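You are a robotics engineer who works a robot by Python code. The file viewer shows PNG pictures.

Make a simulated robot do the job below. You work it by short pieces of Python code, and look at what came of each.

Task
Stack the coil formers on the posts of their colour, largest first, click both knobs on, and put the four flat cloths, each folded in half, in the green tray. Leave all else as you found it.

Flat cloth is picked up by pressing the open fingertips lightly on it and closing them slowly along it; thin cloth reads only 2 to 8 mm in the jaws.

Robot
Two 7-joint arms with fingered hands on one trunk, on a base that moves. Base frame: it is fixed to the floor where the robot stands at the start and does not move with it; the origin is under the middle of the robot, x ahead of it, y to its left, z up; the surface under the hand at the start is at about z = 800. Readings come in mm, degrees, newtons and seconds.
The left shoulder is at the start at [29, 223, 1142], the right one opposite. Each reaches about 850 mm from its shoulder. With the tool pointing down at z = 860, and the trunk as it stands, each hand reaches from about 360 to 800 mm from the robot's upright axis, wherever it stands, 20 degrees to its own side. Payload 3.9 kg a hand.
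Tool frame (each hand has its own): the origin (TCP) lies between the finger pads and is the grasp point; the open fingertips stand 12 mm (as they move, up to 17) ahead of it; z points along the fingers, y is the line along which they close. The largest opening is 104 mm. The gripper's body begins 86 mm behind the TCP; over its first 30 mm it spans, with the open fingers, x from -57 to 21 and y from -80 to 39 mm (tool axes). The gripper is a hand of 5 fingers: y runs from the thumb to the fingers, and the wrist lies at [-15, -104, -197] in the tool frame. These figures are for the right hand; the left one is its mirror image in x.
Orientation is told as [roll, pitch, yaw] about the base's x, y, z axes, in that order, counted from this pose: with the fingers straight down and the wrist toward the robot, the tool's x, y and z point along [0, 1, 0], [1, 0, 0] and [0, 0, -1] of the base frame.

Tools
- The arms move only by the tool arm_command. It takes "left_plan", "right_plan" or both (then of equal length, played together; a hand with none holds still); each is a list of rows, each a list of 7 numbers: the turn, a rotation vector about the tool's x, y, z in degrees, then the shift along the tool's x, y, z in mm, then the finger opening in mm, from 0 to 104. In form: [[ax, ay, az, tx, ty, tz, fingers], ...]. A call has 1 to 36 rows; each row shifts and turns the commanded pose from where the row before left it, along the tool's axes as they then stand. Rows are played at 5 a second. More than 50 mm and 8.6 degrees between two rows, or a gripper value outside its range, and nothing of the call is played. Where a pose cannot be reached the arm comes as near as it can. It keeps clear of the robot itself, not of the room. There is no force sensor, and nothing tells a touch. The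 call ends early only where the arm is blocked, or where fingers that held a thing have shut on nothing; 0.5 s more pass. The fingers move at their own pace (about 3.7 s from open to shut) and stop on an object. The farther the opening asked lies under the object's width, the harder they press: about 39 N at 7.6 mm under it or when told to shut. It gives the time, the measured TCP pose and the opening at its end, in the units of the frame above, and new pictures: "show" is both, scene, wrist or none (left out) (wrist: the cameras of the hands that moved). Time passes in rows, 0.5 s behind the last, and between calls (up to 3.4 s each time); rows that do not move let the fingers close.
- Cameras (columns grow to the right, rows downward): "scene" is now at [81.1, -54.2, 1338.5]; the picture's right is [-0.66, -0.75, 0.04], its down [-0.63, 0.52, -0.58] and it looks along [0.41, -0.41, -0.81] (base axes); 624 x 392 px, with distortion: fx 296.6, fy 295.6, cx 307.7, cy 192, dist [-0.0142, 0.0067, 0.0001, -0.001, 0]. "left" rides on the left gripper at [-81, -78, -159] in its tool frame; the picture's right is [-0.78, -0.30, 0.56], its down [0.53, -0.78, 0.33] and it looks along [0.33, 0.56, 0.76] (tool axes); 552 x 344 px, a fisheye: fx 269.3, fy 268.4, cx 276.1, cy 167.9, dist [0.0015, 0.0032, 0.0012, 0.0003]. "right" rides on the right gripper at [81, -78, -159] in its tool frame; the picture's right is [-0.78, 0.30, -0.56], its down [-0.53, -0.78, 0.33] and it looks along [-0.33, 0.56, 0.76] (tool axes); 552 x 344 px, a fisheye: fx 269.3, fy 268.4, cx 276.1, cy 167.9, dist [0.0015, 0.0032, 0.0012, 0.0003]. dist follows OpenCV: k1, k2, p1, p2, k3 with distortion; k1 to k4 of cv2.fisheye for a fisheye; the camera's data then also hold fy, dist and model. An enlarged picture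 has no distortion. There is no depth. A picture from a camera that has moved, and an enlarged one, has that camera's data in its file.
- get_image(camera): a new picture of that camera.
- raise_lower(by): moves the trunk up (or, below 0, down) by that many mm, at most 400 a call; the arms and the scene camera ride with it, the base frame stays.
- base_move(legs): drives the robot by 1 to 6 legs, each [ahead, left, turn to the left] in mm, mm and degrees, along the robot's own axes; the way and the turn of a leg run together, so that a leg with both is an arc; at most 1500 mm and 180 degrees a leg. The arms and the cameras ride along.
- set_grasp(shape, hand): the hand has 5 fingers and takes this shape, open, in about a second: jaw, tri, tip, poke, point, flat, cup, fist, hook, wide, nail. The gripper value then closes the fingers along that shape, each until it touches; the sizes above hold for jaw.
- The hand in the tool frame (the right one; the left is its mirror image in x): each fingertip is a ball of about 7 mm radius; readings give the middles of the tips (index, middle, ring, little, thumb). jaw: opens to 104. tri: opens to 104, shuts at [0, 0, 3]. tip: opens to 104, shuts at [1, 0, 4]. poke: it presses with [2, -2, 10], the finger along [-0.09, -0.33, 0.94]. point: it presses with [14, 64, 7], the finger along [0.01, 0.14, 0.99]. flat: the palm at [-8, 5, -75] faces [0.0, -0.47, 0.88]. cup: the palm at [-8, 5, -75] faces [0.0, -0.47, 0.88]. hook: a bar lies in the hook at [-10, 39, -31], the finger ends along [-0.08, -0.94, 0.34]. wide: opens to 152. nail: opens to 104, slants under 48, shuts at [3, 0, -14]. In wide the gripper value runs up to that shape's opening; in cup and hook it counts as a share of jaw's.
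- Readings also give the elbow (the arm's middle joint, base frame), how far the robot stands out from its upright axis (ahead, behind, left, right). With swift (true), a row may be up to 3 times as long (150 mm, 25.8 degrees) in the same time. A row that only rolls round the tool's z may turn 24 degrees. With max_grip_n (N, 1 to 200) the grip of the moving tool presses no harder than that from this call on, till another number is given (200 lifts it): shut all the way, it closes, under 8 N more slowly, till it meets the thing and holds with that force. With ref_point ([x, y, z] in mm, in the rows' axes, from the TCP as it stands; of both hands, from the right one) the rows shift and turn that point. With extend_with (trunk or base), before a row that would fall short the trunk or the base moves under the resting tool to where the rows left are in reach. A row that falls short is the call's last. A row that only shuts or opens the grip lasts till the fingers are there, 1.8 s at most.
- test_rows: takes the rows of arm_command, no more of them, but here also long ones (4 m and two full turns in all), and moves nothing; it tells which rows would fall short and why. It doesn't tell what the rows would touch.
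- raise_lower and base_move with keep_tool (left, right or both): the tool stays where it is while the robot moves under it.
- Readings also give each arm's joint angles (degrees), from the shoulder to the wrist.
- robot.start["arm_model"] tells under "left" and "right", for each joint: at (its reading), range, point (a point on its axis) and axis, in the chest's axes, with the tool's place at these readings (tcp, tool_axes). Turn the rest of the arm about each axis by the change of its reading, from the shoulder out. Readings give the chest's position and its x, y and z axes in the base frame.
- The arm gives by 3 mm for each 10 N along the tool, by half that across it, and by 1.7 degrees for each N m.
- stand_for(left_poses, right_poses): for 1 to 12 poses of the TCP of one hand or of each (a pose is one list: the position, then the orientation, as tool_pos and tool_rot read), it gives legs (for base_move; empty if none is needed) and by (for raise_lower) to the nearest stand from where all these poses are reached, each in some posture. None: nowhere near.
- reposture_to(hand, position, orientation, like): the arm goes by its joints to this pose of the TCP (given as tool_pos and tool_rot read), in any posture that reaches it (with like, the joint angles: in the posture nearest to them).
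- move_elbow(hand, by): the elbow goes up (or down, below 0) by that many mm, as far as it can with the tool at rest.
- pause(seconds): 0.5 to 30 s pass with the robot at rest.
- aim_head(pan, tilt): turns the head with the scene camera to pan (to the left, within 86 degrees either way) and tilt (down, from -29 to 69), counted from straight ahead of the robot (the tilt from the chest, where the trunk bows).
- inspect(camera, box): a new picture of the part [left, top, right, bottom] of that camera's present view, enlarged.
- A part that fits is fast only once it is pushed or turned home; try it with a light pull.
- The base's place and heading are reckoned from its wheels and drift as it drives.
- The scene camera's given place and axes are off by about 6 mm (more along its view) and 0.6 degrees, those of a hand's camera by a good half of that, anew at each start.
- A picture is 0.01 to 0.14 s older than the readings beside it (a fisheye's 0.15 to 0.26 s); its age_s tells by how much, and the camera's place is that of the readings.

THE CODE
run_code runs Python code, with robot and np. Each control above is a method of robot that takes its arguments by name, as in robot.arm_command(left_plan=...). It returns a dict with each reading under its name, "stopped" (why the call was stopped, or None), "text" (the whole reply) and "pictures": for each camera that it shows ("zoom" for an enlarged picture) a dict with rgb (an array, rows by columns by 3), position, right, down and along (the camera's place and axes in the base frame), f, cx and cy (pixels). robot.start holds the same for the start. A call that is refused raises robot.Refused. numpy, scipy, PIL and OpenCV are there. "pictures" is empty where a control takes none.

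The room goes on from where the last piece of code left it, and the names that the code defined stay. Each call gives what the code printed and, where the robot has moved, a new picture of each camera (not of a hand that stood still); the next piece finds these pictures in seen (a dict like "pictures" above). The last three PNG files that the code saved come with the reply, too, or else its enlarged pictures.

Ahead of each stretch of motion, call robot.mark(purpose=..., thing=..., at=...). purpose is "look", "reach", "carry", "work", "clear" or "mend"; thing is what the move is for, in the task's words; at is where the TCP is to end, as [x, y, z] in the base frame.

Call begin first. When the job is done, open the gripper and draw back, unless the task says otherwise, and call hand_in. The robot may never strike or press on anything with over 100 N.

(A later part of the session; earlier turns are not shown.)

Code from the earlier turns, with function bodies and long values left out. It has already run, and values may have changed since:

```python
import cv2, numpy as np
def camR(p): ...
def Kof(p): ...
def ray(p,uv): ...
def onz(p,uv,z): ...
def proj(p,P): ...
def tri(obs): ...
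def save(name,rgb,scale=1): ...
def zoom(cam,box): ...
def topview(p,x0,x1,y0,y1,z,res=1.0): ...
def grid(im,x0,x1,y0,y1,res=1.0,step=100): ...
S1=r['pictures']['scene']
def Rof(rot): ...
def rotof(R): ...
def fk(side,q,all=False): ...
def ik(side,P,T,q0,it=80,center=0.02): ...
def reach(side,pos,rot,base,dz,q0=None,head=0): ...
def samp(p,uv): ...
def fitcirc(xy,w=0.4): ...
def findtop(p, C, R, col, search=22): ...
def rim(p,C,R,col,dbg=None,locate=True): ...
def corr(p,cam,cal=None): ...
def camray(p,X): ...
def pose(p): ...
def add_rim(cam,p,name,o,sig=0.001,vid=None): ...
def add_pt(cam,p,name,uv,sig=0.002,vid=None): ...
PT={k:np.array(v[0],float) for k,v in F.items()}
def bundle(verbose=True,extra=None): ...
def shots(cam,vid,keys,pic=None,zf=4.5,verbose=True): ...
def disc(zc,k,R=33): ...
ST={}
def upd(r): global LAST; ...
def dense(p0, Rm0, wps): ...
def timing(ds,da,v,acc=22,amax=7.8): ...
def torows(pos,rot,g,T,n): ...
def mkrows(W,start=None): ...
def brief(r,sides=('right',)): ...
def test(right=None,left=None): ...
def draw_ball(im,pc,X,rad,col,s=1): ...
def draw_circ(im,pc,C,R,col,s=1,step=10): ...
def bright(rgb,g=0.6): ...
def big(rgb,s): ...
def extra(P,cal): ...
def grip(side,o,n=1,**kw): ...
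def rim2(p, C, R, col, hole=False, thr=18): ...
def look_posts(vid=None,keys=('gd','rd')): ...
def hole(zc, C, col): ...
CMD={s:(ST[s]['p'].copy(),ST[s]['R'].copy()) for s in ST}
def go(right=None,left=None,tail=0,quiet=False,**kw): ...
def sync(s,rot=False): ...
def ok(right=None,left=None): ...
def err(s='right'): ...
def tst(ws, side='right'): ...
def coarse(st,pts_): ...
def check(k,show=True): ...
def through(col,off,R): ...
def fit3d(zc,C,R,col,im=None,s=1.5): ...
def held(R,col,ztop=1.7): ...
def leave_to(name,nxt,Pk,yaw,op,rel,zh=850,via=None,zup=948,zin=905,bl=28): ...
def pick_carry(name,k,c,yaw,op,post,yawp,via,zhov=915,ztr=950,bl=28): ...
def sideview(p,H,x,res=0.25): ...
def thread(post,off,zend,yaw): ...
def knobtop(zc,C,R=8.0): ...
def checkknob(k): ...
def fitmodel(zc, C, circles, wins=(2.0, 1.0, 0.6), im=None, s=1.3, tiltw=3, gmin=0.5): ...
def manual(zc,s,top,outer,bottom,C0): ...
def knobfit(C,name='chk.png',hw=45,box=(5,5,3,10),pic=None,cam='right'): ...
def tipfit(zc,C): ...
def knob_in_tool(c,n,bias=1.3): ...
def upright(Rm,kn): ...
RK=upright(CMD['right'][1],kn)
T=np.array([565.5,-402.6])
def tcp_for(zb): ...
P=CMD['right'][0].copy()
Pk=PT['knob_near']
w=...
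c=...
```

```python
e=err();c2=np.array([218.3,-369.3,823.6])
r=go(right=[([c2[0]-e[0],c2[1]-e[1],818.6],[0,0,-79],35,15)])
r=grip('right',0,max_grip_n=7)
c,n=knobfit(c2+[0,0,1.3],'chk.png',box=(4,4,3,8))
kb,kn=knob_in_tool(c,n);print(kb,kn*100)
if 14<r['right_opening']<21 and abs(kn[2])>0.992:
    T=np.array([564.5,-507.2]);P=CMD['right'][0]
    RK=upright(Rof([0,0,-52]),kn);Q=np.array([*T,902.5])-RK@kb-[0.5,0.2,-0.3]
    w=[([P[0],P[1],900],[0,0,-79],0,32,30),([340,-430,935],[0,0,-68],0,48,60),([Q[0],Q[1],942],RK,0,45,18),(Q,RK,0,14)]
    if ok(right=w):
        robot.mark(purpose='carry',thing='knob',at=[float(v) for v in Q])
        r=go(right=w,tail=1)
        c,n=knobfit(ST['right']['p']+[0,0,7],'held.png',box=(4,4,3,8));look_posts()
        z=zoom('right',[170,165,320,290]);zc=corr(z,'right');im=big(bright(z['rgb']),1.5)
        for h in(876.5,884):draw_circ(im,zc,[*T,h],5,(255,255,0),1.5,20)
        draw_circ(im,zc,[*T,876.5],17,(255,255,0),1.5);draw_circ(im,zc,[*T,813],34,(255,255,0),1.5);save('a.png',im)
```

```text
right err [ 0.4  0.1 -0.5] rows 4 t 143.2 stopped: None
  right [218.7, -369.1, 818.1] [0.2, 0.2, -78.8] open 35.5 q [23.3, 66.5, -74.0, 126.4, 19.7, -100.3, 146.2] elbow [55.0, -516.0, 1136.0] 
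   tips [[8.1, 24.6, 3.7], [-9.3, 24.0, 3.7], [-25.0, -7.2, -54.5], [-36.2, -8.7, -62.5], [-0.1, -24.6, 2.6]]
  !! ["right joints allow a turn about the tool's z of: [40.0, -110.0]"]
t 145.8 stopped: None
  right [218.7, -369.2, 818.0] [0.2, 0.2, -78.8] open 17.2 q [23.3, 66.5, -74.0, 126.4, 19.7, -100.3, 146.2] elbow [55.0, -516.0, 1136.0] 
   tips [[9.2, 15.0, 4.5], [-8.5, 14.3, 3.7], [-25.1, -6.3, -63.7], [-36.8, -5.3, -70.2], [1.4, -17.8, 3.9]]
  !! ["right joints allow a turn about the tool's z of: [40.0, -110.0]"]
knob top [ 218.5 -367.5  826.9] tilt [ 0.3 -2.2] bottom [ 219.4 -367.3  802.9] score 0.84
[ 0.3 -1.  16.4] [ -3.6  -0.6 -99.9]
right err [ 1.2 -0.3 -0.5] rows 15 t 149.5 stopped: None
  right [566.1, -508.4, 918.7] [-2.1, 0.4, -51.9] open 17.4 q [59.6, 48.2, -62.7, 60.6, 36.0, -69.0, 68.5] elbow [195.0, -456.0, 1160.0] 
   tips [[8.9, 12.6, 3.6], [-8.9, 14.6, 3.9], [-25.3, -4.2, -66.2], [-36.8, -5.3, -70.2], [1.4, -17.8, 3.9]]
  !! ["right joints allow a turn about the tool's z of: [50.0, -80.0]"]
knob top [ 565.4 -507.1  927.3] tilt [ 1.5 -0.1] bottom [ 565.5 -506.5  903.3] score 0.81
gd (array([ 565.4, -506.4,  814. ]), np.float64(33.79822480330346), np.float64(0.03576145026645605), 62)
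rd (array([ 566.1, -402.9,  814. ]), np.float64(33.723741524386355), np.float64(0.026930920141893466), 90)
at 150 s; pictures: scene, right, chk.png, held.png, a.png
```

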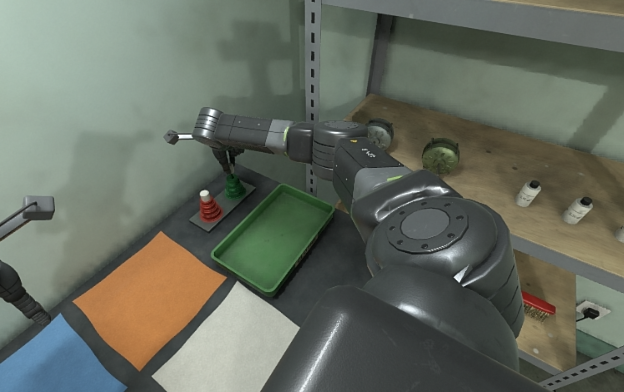

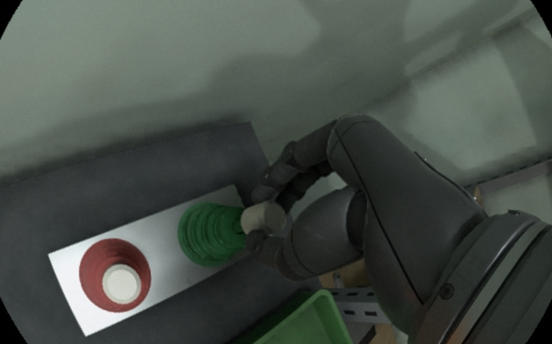

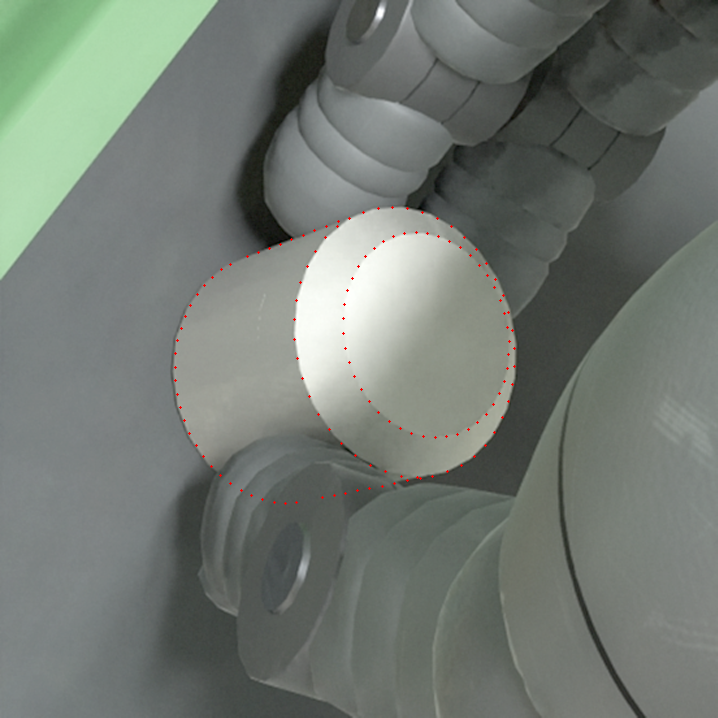

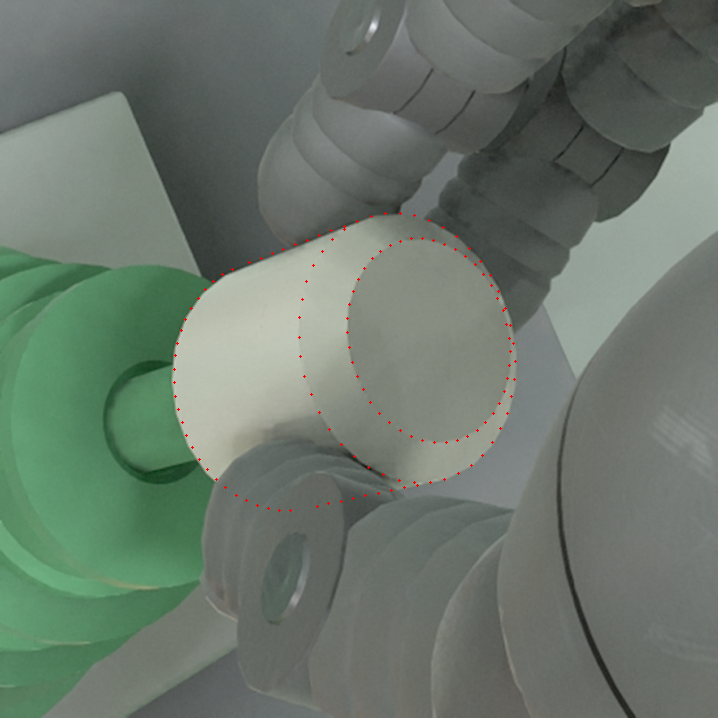

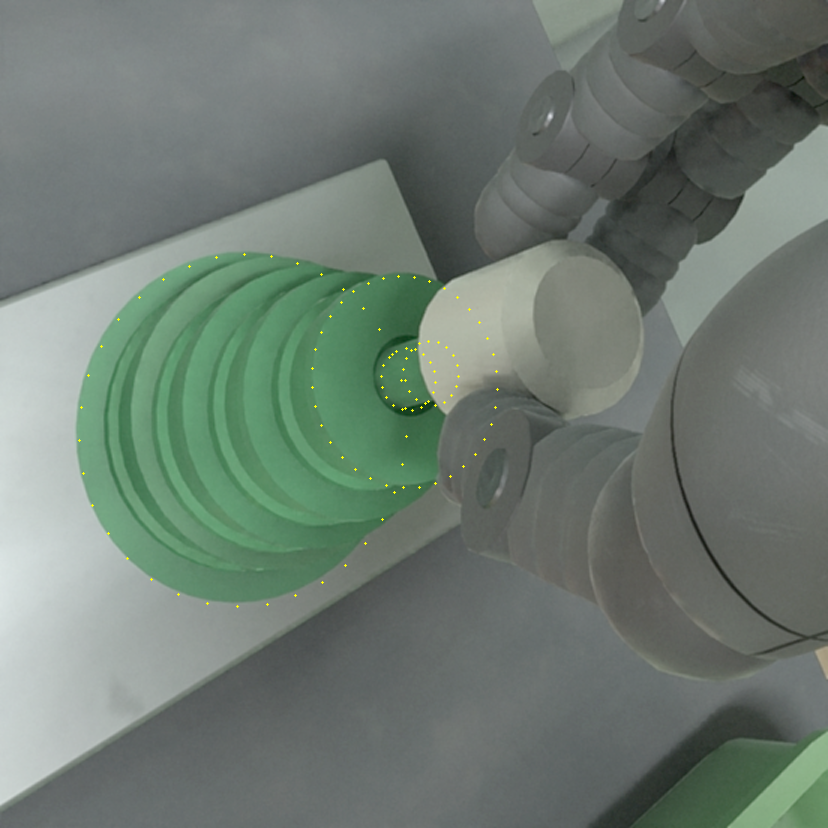

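```python
kb,kn=knob_in_tool(c,n);RK=upright(CMD['right'][1],kn);T=np.array([565.2,-506.9]);e=err();print(kb,rotof(RK),e)
robot.mark(purpose='work',thing='knob',at=[float(v) for v in tcp_for(877)])
r=go(right=[(tcp_for(896),RK,0,4),(tcp_for(885),RK,0,3.5)])
c,n=knobfit(np.array([*T,910.3]),'held.png',box=(4,4,5,8))
entered=c[2]<912 and abs(err()[2]-e[2])<1.2 and n[2]>0.995
print(entered)
if entered:
    r=go(right=[(tcp_for(876),RK,0,3),(tcp_for(862),RK,0,3.5)],max_grip_n=25)
    c,n=knobfit(np.array([*T,903]),'held.png',box=(4,4,5,8))
    print('knob top over TCP',c[2]-ST['right']['p'][2])
    save('b.png',bright(zoom('scene',[205,160,260,205])['rgb']),1.4)
```

```text
[ 0.5 -1.1 16.7] [ -3.1  -0.7 -52. ] [ 1.2 -0.3 -0.5]
right err [ 1.5 -0.2 -0.1] rows 5 t 150.9 stopped: None
  right [566.3, -507.3, 902.1] [-3.0, -0.6, -51.9] open 17.2 q [58.4, 46.9, -63.3, 59.1, 33.9, -67.7, 69.8] elbow [197.0, -450.0, 1153.0] 
   tips [[8.9, 12.6, 3.6], [-8.9, 14.6, 3.9], [-25.3, -4.2, -66.2], [-36.8, -5.3, -70.2], [0.2, -17.8, 2.8]]
  !! ["right joints allow a turn about the tool's z of: [40.0, -80.0]"]
knob top [ 565.3 -505.9  911. ] tilt [ 0.3 -0.7] bottom [ 565.6 -505.7  887. ] score 0.80
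True
CMD reset right
right err [ 2.3  1.  12.1] rows 7 t 152.5 stopped: None
  right [567.1, -506.1, 891.3] [-2.6, -1.0, -51.9] open 14.9 q [57.5, 45.5, -63.1, 56.3, 33.0, -65.3, 70.0] elbow [200.0, -444.0, 1147.0] 
   tips [[8.8, 11.1, 3.0], [-12.5, 12.2, 3.4], [-24.9, -5.1, -64.8], [-36.8, -5.3, -70.2], [-2.1, -16.0, 1.7]]
  !! ["right joints allow a turn about the tool's z of: [40.0, -80.0]"]
knob top [ 565.6 -505.5  902.6] tilt [1.1 1.3] bottom [ 565.  -505.1  878.6] score 0.77
knob top over TCP 11.258060808522941
at 153 s; pictures: scene, right, held.png, b.png
```

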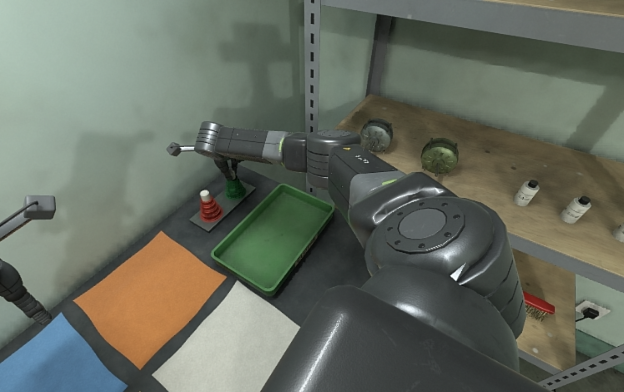

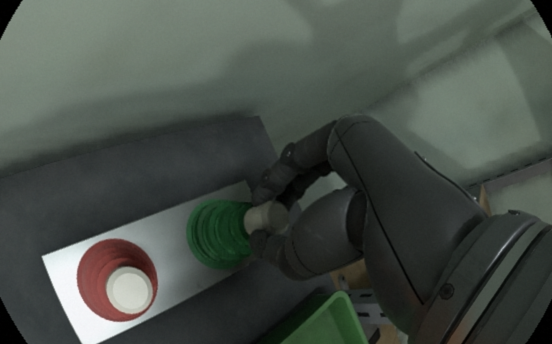

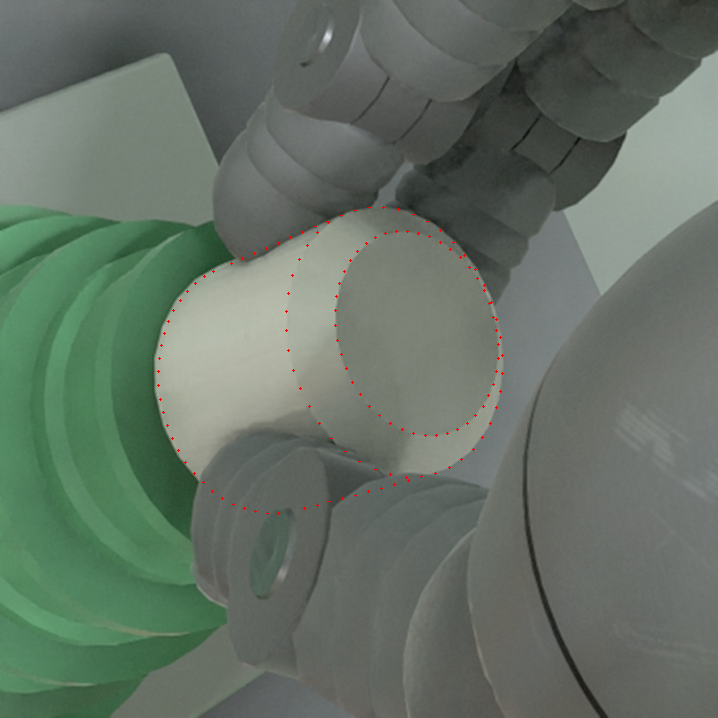

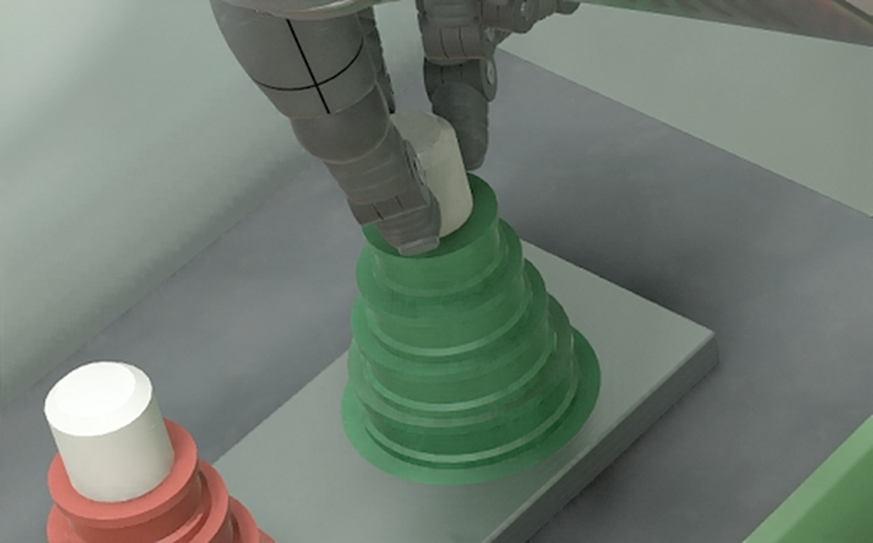

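```python
CMD['right']=(tcp_for(862),RK)
P=CMD['right'][0].copy();P[2]=896.0
r=go(right=[(P,RK,0,6)],tail=1)
c,n=knobfit(np.array([*T,904]),'held.png',box=(4,4,5,8))
print('knob top over TCP',c[2]-ST['right']['p'][2])
```

```text
right err [ 1.5 -0.2 -0.3] rows 4 t 153.7 stopped: None
  right [566.3, -507.3, 895.7] [-3.0, -0.6, -51.9] open 13.9 q [57.7, 46.3, -62.8, 58.2, 33.3, -67.0, 69.7] elbow [198.0, -448.0, 1150.0] 
   tips [[9.8, 11.5, 2.6], [-8.8, 13.1, 4.6], [-24.9, -5.1, -64.8], [-36.8, -5.3, -70.2], [-1.1, -15.0, 2.4]]
  !! ["right joints allow a turn about the tool's z of: [40.0, -80.0]"]
knob top [ 566.4 -506.9  907.3] tilt [2.8 3.1] bottom [ 565.1 -505.7  883.4] score 0.79
knob top over TCP 11.616282190589004
at 154 s; pictures: scene, right, held.png
```

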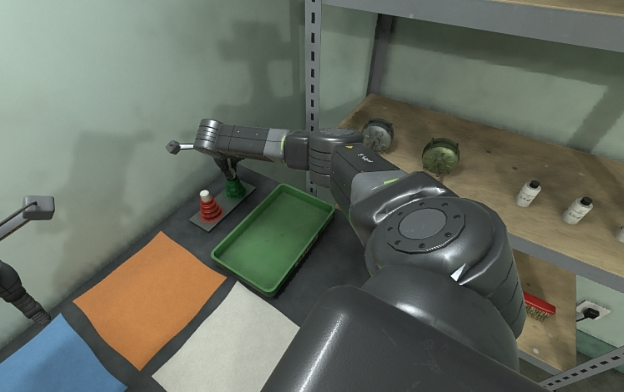

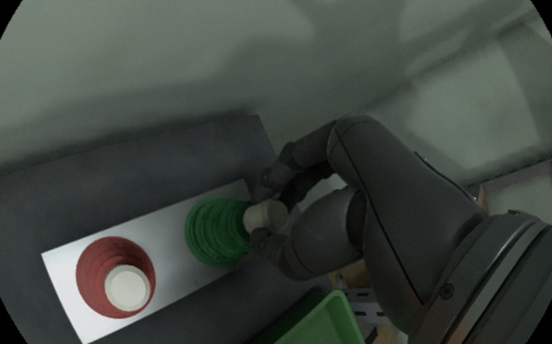

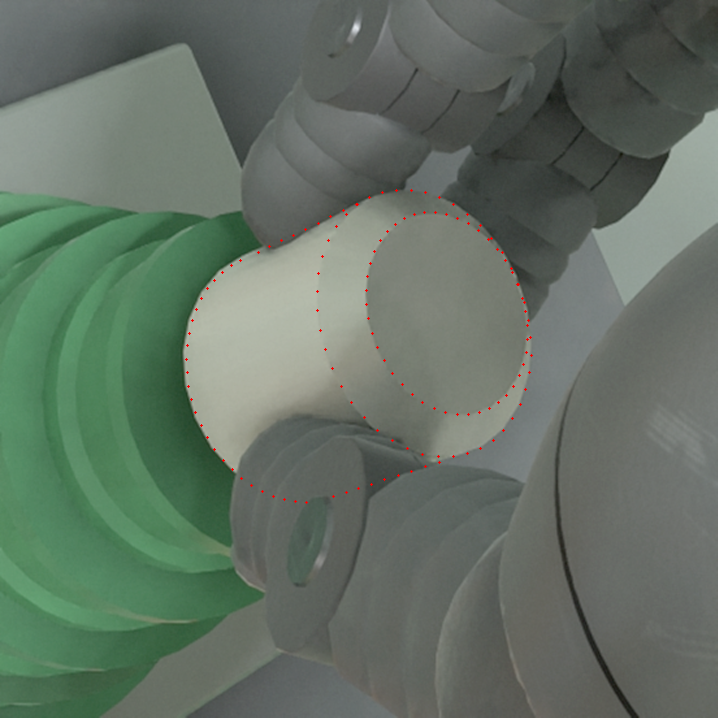

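```python
kb,kn=knob_in_tool(c,n);RK0=CMD['right'][1];RK=upright(RK0,kn);e=err();print(kb,rotof(RK),e)
robot.mark(purpose='mend',thing='knob',at=[float(v) for v in tcp_for(897)])
r=go(right=[(tcp_for(897),RK,0,6)],max_grip_n=12)
c,n=knobfit(np.array([*T,922]),'chk.png',box=(4,4,4,8))
kb,kn=knob_in_tool(c,n);RK=upright(CMD['right'][1],kn);e=err();print(kb,rotof(RK),e)
```

```text
[-0.  -1.5 13.6] [ -2.3  -4.7 -52. ] [ 1.5 -0.2 -0.3]
right err [ 1.4 -0.5 -0.6] rows 3 t 154.8 stopped: None
  right [565.8, -507.0, 910.4] [-2.3, -4.7, -52.0] open 14.3 q [56.9, 48.6, -63.0, 64.2, 29.2, -68.3, 74.4] elbow [188.0, -458.0, 1152.0] 
   tips [[8.7, 12.6, 3.5], [-8.8, 13.9, 3.6], [-24.9, -5.1, -64.8], [-36.8, -5.3, -70.2], [-0.5, -16.2, 2.9]]
  !! ["right joints allow a turn about the tool's z of: [50.0, -90.0]"]
knob top [ 565.6 -505.7  920.9] tilt [-1.  -0.9] bottom [ 566.  -506.1  896.9] score 0.78
[ 0.5 -0.9 14.8] [ -2.4  -3.3 -52. ] [ 1.4 -0.5 -0.6]
at 155 s; pictures: scene, right, chk.png
```

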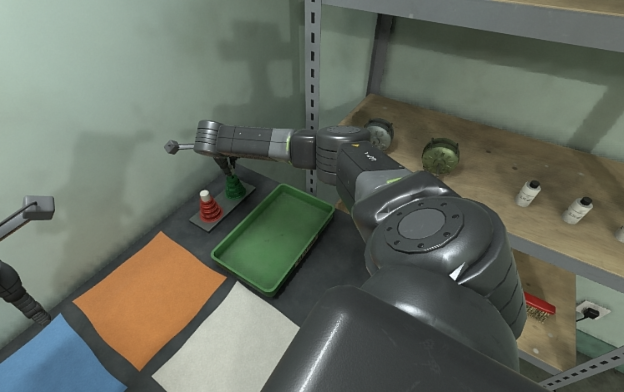

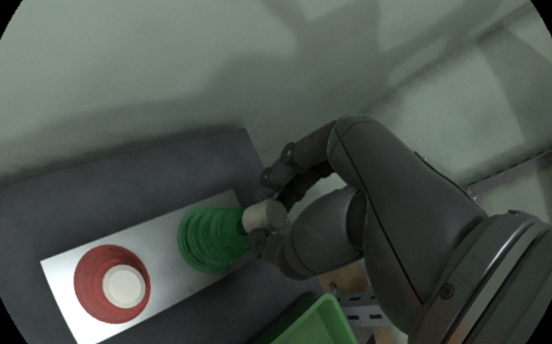

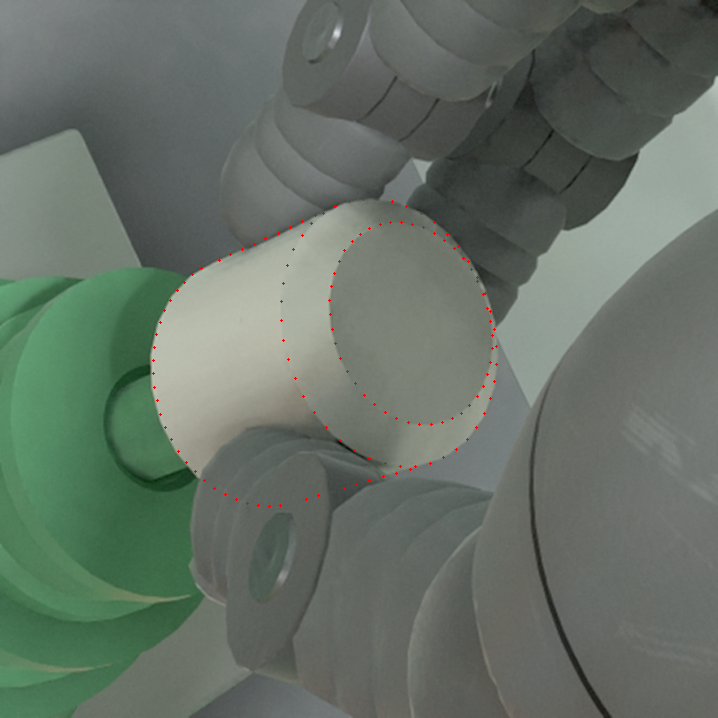

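```python
r=go(right=[(tcp_for(879),RK,0,4)])
c,n=knobfit(np.array([*T,904.5]),'chk.png',box=(4,4,5,8))
if c[2]<906.5:
    r=grip('right',30)
    e=err();RK=Rof([0,0,-52])
    r=go(right=[([T[0]-e[0],T[1]-e[1],898.3],RK,30,4)])
    c,n=knobfit(np.array([*T,904]),'held.png',box=(4,4,5,8))
    save('b.png',bright(zoom('scene',[205,160,260,205])['rgb']),1.4)
```

```text
right err [ 1.6 -0.7 -0.4] rows 5 t 156.4 stopped: None
  right [565.5, -507.1, 894.0] [-2.2, -3.4, -51.9] open 16.0 q [56.0, 47.4, -62.7, 61.4, 29.9, -66.3, 73.5] elbow [191.0, -453.0, 1146.0] 
   tips [[9.4, 11.9, 2.9], [-8.8, 13.9, 3.6], [-24.9, -5.1, -64.8], [-36.8, -5.3, -70.2], [-1.3, -15.4, 2.5]]
  !! ["right joints allow a turn about the tool's z of: [50.0, -90.0]"]
knob top [ 564.9 -506.3  904.6] tilt [ 0.9 -1.8] bottom [ 565.7 -505.9  880.6] score 0.80
t 157.9 stopped: None
  right [565.3, -507.2, 894.2] [-2.2, -3.4, -51.9] open 31.1 q [56.0, 47.4, -62.7, 61.4, 29.9, -66.3, 73.6] elbow [190.0, -453.0, 1146.0] 
   tips [[8.0, 21.6, 4.1], [-8.0, 21.7, 4.2], [-25.3, -6.6, -57.9], [-36.1, -8.0, -63.0], [-0.1, -23.2, 3.1]]
  !! ["right joints allow a turn about the tool's z of: [50.0, -90.0]"]
right err [ 1.2 -1.1 -0.2] rows 1 t 158.7 stopped: None
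  right [565.0, -507.2, 898.1] [-0.1, 0.0, -52.0] open 31.1 q [57.5, 48.4, -63.3, 60.4, 35.6, -65.1, 71.2] elbow [190.0, -457.0, 1153.0] 
   tips [[8.0, 21.6, 4.1], [-8.0, 21.7, 4.2], [-24.6, -7.6, -54.1], [-35.7, -7.8, -61.7], [-0.1, -23.2, 3.1]]
  !! ["right joints allow a turn about the tool's z of: [50.0, -80.0]"]
knob top [ 565.2 -507.4  904.1] tilt [ 0.8 -0.6] bottom [ 565.5 -507.   880.1] score 0.86
at 159 s; pictures: scene, right, chk.png, held.png, b.png
```

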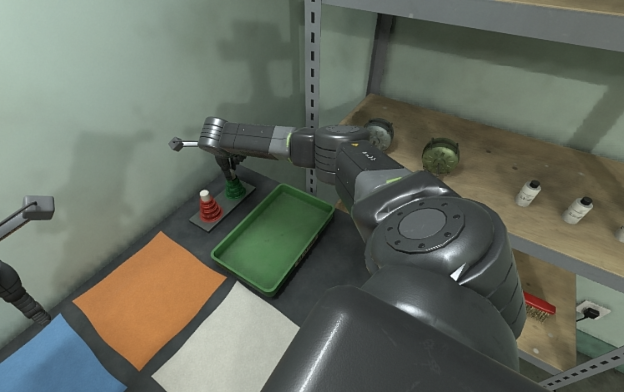

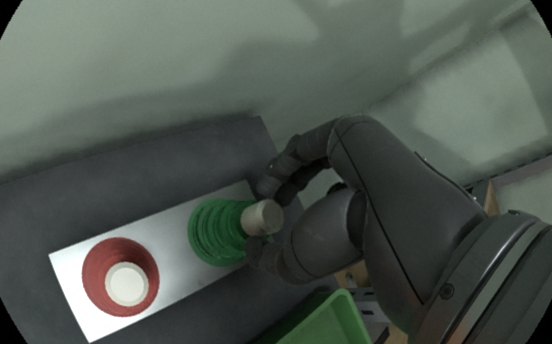

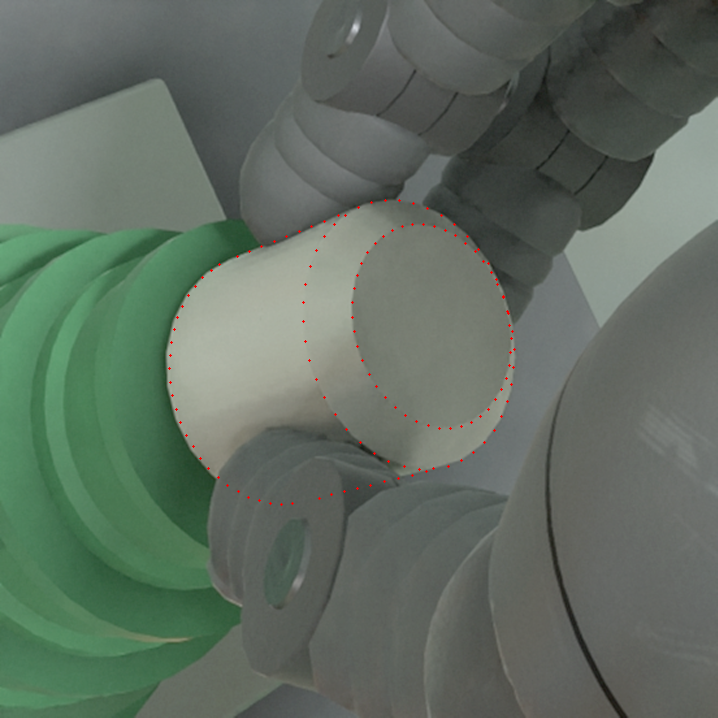

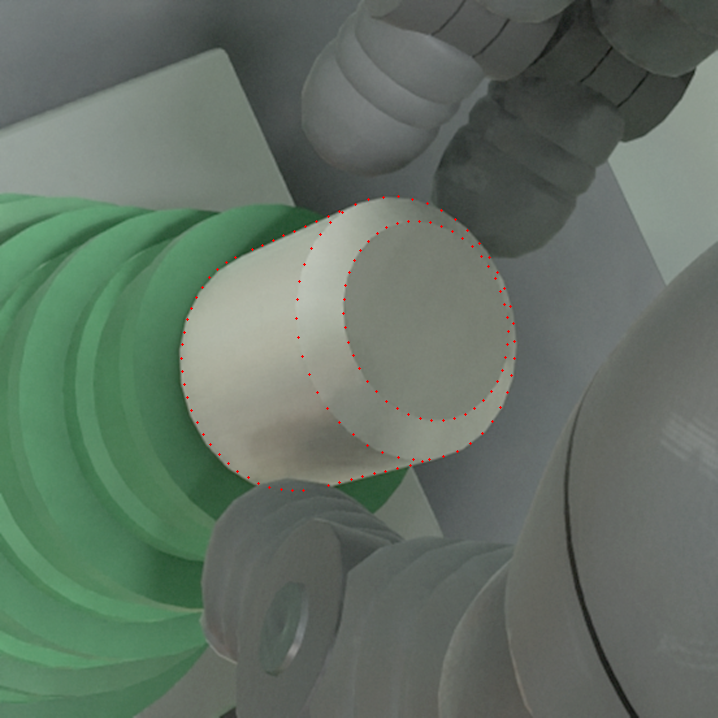

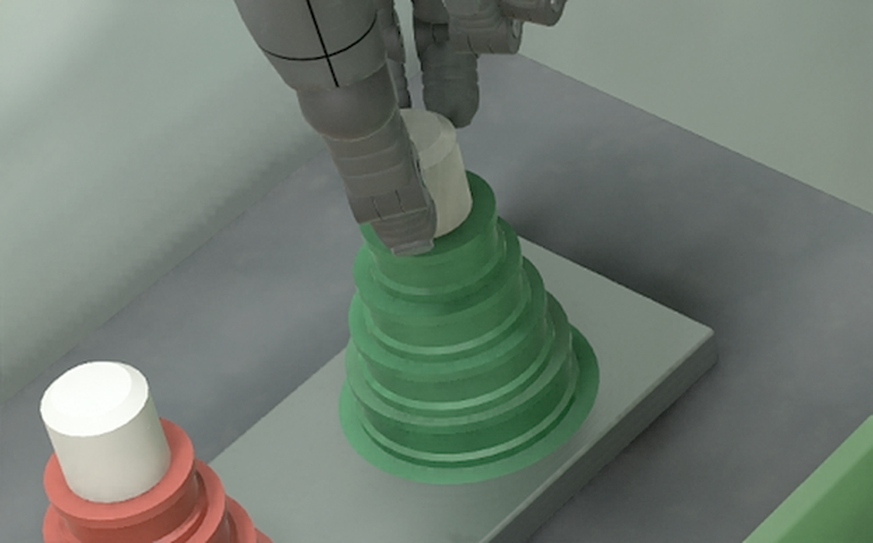

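```python
robot.mark(purpose='work',thing='knob',at=[565,-507,893])
r=grip('right',0,max_grip_n=26)
P=CMD['right'][0].copy();P[2]=878.3
r=go(right=[(P,RK,0,3.5)],tail=1);CMD['right']=(P,RK)
c,n=knobfit(np.array([*T,902.5]),'held.png',box=(4,4,5,8))
print('knob top over TCP',c[2]-ST['right']['p'][2])
save('b.png',bright(zoom('scene',[205,160,260,205])['rgb']),1.4)
```

```text
t 160.2 stopped: None
  right [565.2, -506.6, 897.7] [-0.2, 0.0, -51.9] open 14.7 q [57.4, 48.4, -63.3, 60.4, 35.6, -65.1, 71.2] elbow [190.0, -456.0, 1153.0] 
   tips [[11.1, 13.2, 4.0], [-8.9, 13.6, 4.5], [-23.8, -5.9, -61.1], [-36.4, -6.9, -66.8], [-0.8, -15.4, 1.8]]
  !! ["right joints allow a turn about the tool's z of: [50.0, -80.0]"]
CMD reset right
right err [ 2.7 -0.4 13.1] rows 7 t 161.8 stopped: None
  right [566.5, -506.5, 891.4] [0.3, -0.6, -52.0] open 15.3 q [56.9, 47.2, -63.1, 58.0, 34.8, -63.2, 71.3] elbow [193.0, -452.0, 1148.0] 
   tips [[9.1, 11.9, 3.2], [-8.9, 13.8, 2.6], [-24.5, -4.0, -65.5], [-37.6, -5.6, -71.6], [-0.6, -14.5, 2.4]]
  !! ["right joints allow a turn about the tool's z of: [40.0, -80.0]"]
knob top [ 566.7 -507.3  903. ] tilt [2.7 2.3] bottom [ 565.7 -506.1  879. ] score 0.81
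knob top over TCP 11.58801763722738
at 162 s; pictures: scene, right, held.png, b.png
```

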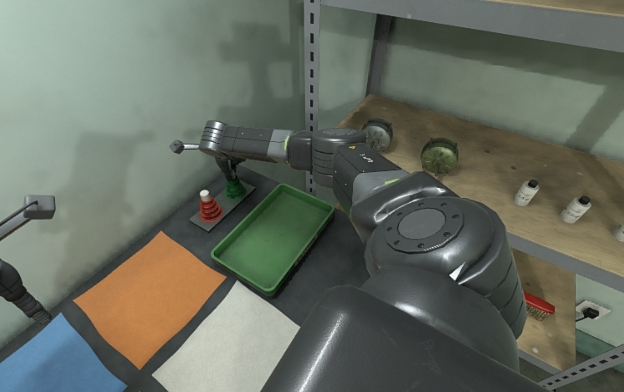

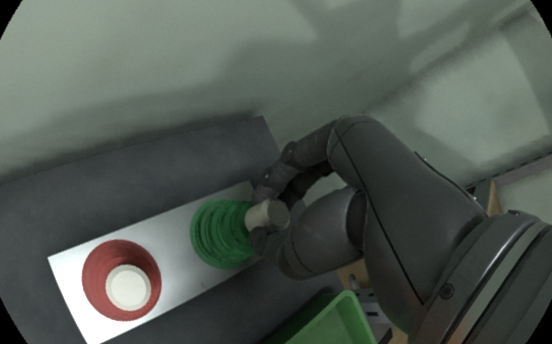

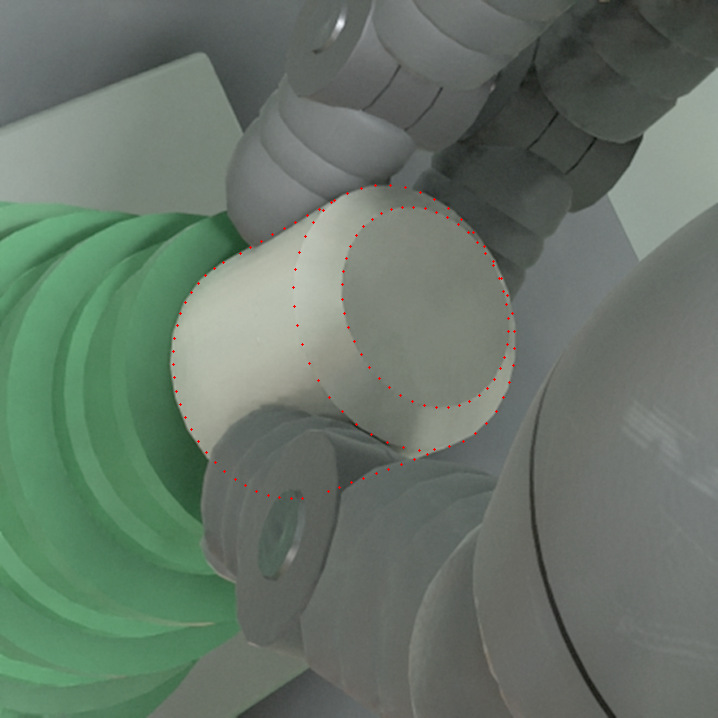

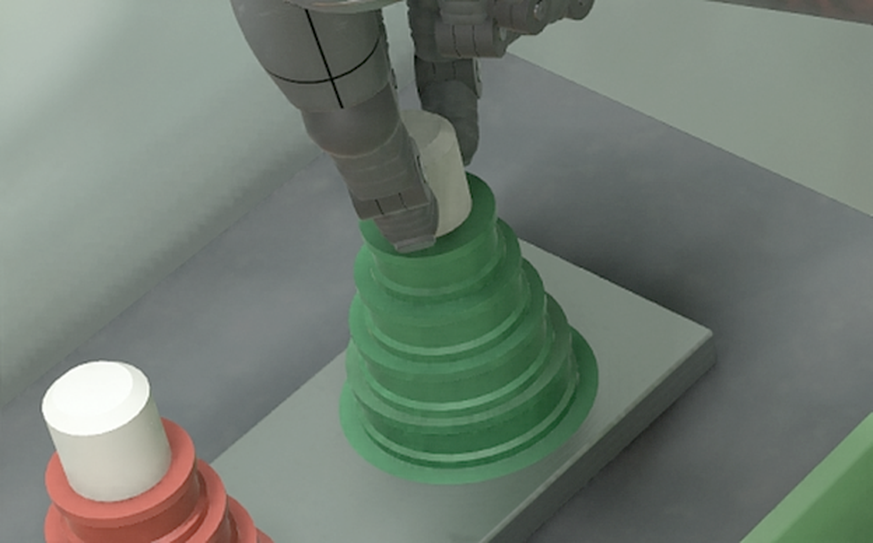

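```python
P=CMD['right'][0].copy();P[2]=873.0;P[0]-=0.8
r=go(right=[(P,RK,0,3)],tail=1);CMD['right']=(P,RK)
c,n=knobfit(np.array([*T,902.5]),'held.png',box=(4,4,5,8))
print('knob top over TCP',c[2]-ST['right']['p'][2])
save('b.png',bright(zoom('scene',[205,160,260,205])['rgb']),1.4)
```

```text
CMD reset right
right err [ 3.4 -0.8 17.5] rows 3 t 162.5 stopped: None
  right [566.4, -506.9, 890.5] [0.5, -0.9, -52.0] open 15.5 q [56.6, 47.2, -63.0, 57.9, 34.5, -62.7, 71.5] elbow [193.0, -452.0, 1147.0] 
   tips [[9.1, 11.9, 3.2], [-8.9, 13.8, 2.6], [-24.5, -4.0, -65.5], [-37.6, -5.6, -71.6], [-0.6, -14.5, 2.4]]
  !! ["right joints allow a turn about the tool's z of: [40.0, -80.0]"]
knob top [ 566.2 -507.4  902.2] tilt [2.5 1.8] bottom [ 565.5 -506.4  878.2] score 0.79
knob top over TCP 11.712160201288725
at 163 s; pictures: scene, held.png, b.png
```

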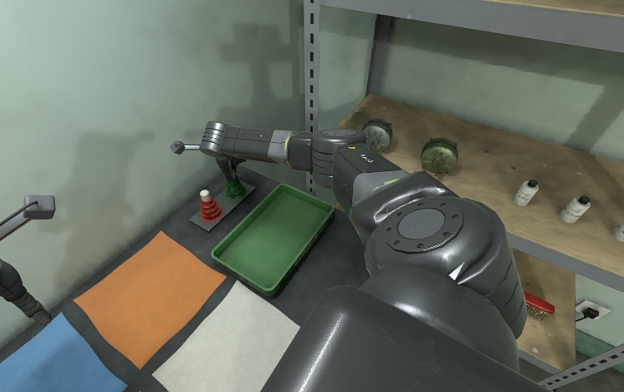

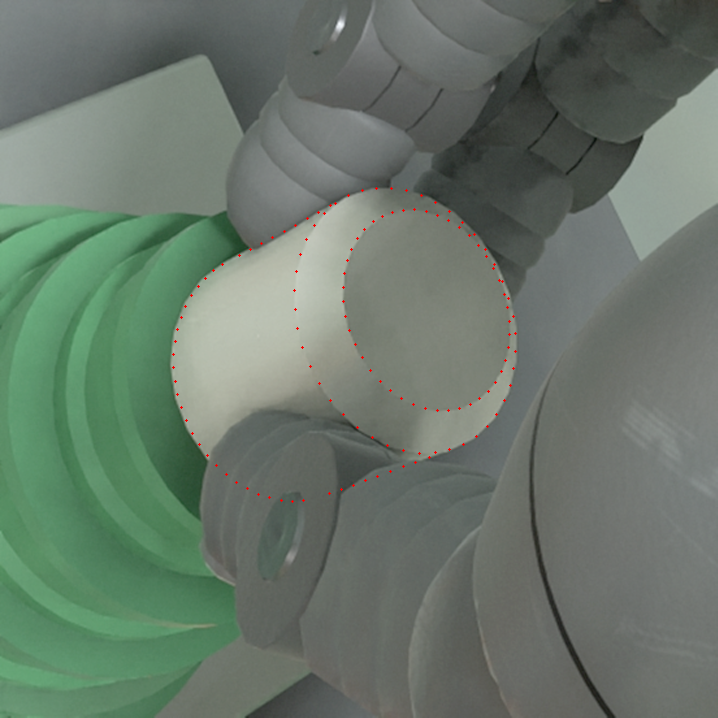

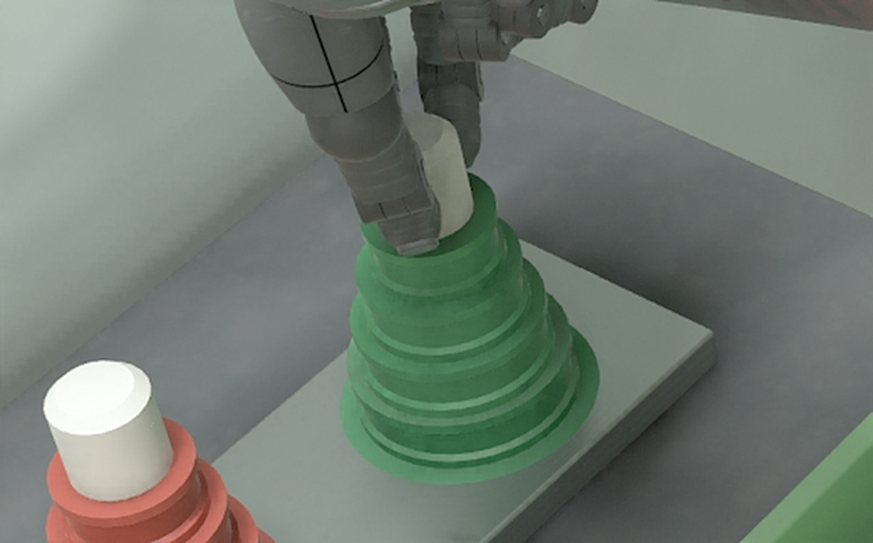

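```python
P=CMD['right'][0].copy();P[2]=894.8;P[0]+=0.8
r=go(right=[(P,RK,0,6)],tail=1)
c,n=knobfit(np.array([*T,904]),'held.png',box=(4,4,5,8))
print('knob top over TCP',c[2]-ST['right']['p'][2])
```

```text
right err [ 2.3 -0.6 -2.6] rows 5 t 163.8 stopped: None
  right [566.1, -506.7, 892.2] [-0.2, -0.1, -51.9] open 14.5 q [56.7, 47.9, -62.7, 60.0, 34.9, -64.8, 71.3] elbow [190.0, -455.0, 1149.0] 
   tips [[9.1, 11.9, 3.2], [-9.3, 14.2, 3.3], [-24.5, -4.0, -65.5], [-37.6, -5.6, -71.6], [0.8, -15.2, 1.8]]
  !! ["right joints allow a turn about the tool's z of: [40.0, -80.0]"]
knob top [ 566.  -506.9  903.3] tilt [2.4 2.2] bottom [ 565.1 -505.9  879.3] score 0.80
knob top over TCP 11.09179584067033
at 164 s; pictures: scene, left, held.png
```

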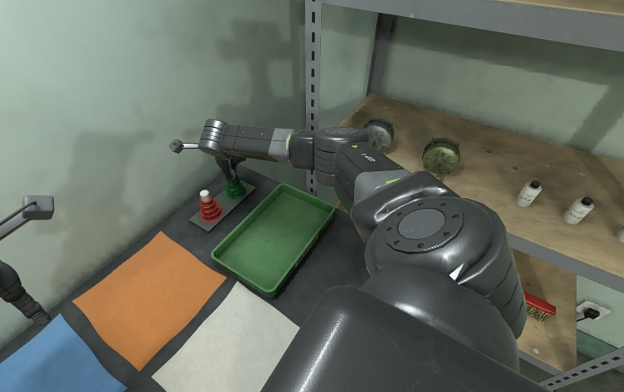

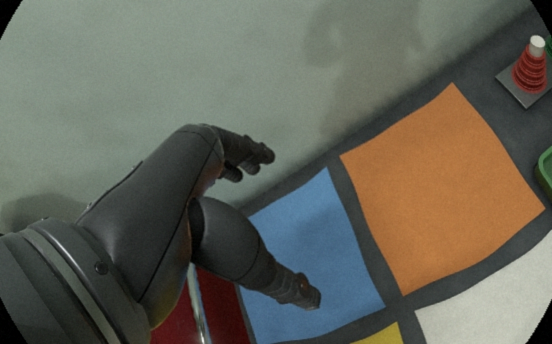

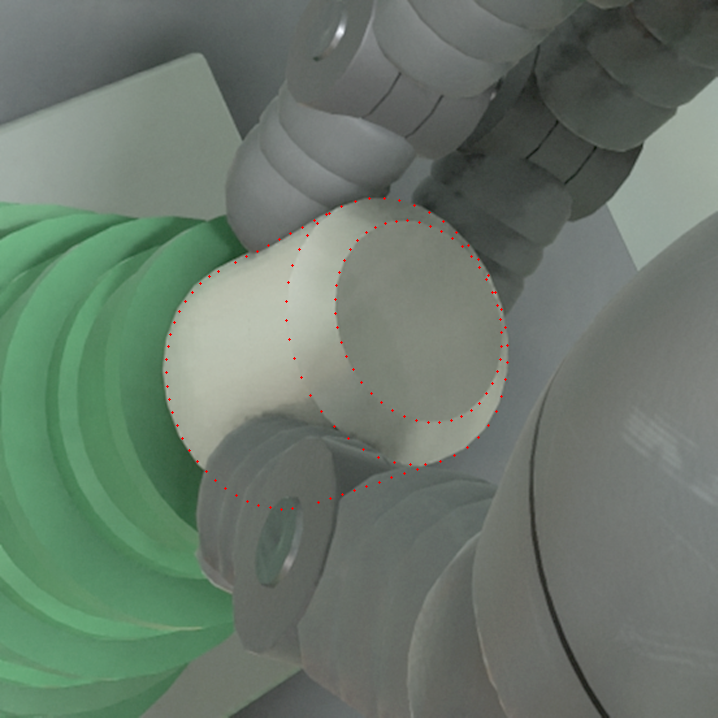

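```python
S1c=corr(S1,'scene');S1c['position']=S1c['position']+[0.4,-0.9,0]
box=(60,700,-330,300)
im=topview(S1c,*box,802,0.6);save('a.png',grid(im,*box,0.6,50))
def cloth_outline(p,seed,box,z=802,res=1.0,tol=14):
    im=topview(p,*box,z,res);lab=cv2.cvtColor(cv2.GaussianBlur(im,(0,0),1),cv2.COLOR_RGB2LAB).astype(float)
    i,j=int((box[1]-seed[0])/res),int((box[3]-seed[1])/res);c=lab[i-10:i+10,j-10:j+10].reshape(-1,3).mean(0)
    chroma=np.hypot(c[1]-128,c[2]-128)
    if chroma>15: m=(((lab[...,1]-128)*(c[1]-128)+(lab[...,2]-128)*(c[2]-128))/chroma>0.5*chroma)&(np.abs((lab[...,1]-128)*(c[2]-128)-(lab[...,2]-128)*(c[1]-128))/chroma<tol)
    else: m=(lab[...,0]>0.68*c[0])&(np.hypot(lab[...,1]-c[1],lab[...,2]-c[2])<12)
    m=cv2.morphologyEx(m.astype(np.uint8),cv2.MORPH_OPEN,np.ones((3,3)));n,L=cv2.connectedComponents(m);m=L==L[i,j]
    return m,lambda i,j:(box[1]-i*res,box[3]-j*res)
for nm,seed in(('orange',(520,-150)),('white',(240,-150)),('blue',(520,130)),('yellow',(240,130))):
    m,f=cloth_outline(S1c,seed,box);ii,jj=np.where(m);print(nm,'x',f(ii.max(),0)[0],f(ii.min(),0)[0],'y',f(0,jj.max())[1],f(0,jj.min())[1])
    for j in np.linspace(jj.min()+14,jj.max()-14,5).astype(int):
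        k=np.where(m[:,j])[0];print('    y %.0f: x %.0f..%.0f mid %.1f'%(f(0,j)[1],f(k.max(),0)[0],f(k.min(),0)[0],f((k.max()+k.min())/2,0)[0]))
    k=np.where(m[int(ii.mean())])[0];print('    at mid x: y',f(0,k.max())[1],f(0,k.min())[1])
z=zoom('left',[330,70,552,305]);zc=corr(z,'left');b2=(370,680,-310,10);save('b.png',topview(zc,*b2,802,0.35))
```

```text
orange x 383.0 652.0 y -283.0 -24.0
    y -38: x 394..592 mid 493.0
    y -95: x 391..648 mid 519.5
    y -153: x 384..647 mid 515.5
    y -211: x 387..643 mid 515.0
    y -269: x 388..647 mid 517.5
    at mid x: y -277.0 -24.0
white x 98.0 365.0 y -282.0 -22.0
    y -36: x 104..365 mid 234.5
    y -94: x 99..358 mid 228.5
    y -152: x 99..357 mid 228.0
    y -210: x 99..354 mid 226.5
    y -268: x 109..358 mid 233.5
    at mid x: y -276.0 -23.0
blue x 386.0 653.0 y -4.0 257.0
    y 243: x 396..614 mid 505.0
    y 185: x 394..643 mid 518.5
    y 127: x 386..650 mid 518.0
    y 69: x 389..647 mid 518.0
    y 10: x 390..650 mid 520.0
    at mid x: y 3.0 256.0
yellow x 99.0 360.0 y -2.0 258.0
    y 244: x 106..333 mid 219.5
    y 186: x 102..357 mid 229.5
    y 128: x 99..357 mid 228.0
    y 70: x 99..354 mid 226.5
    y 12: x 99..359 mid 229.0
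    at mid x: y 3.0 257.0
at 164 s; pictures: a.png, b.png
```

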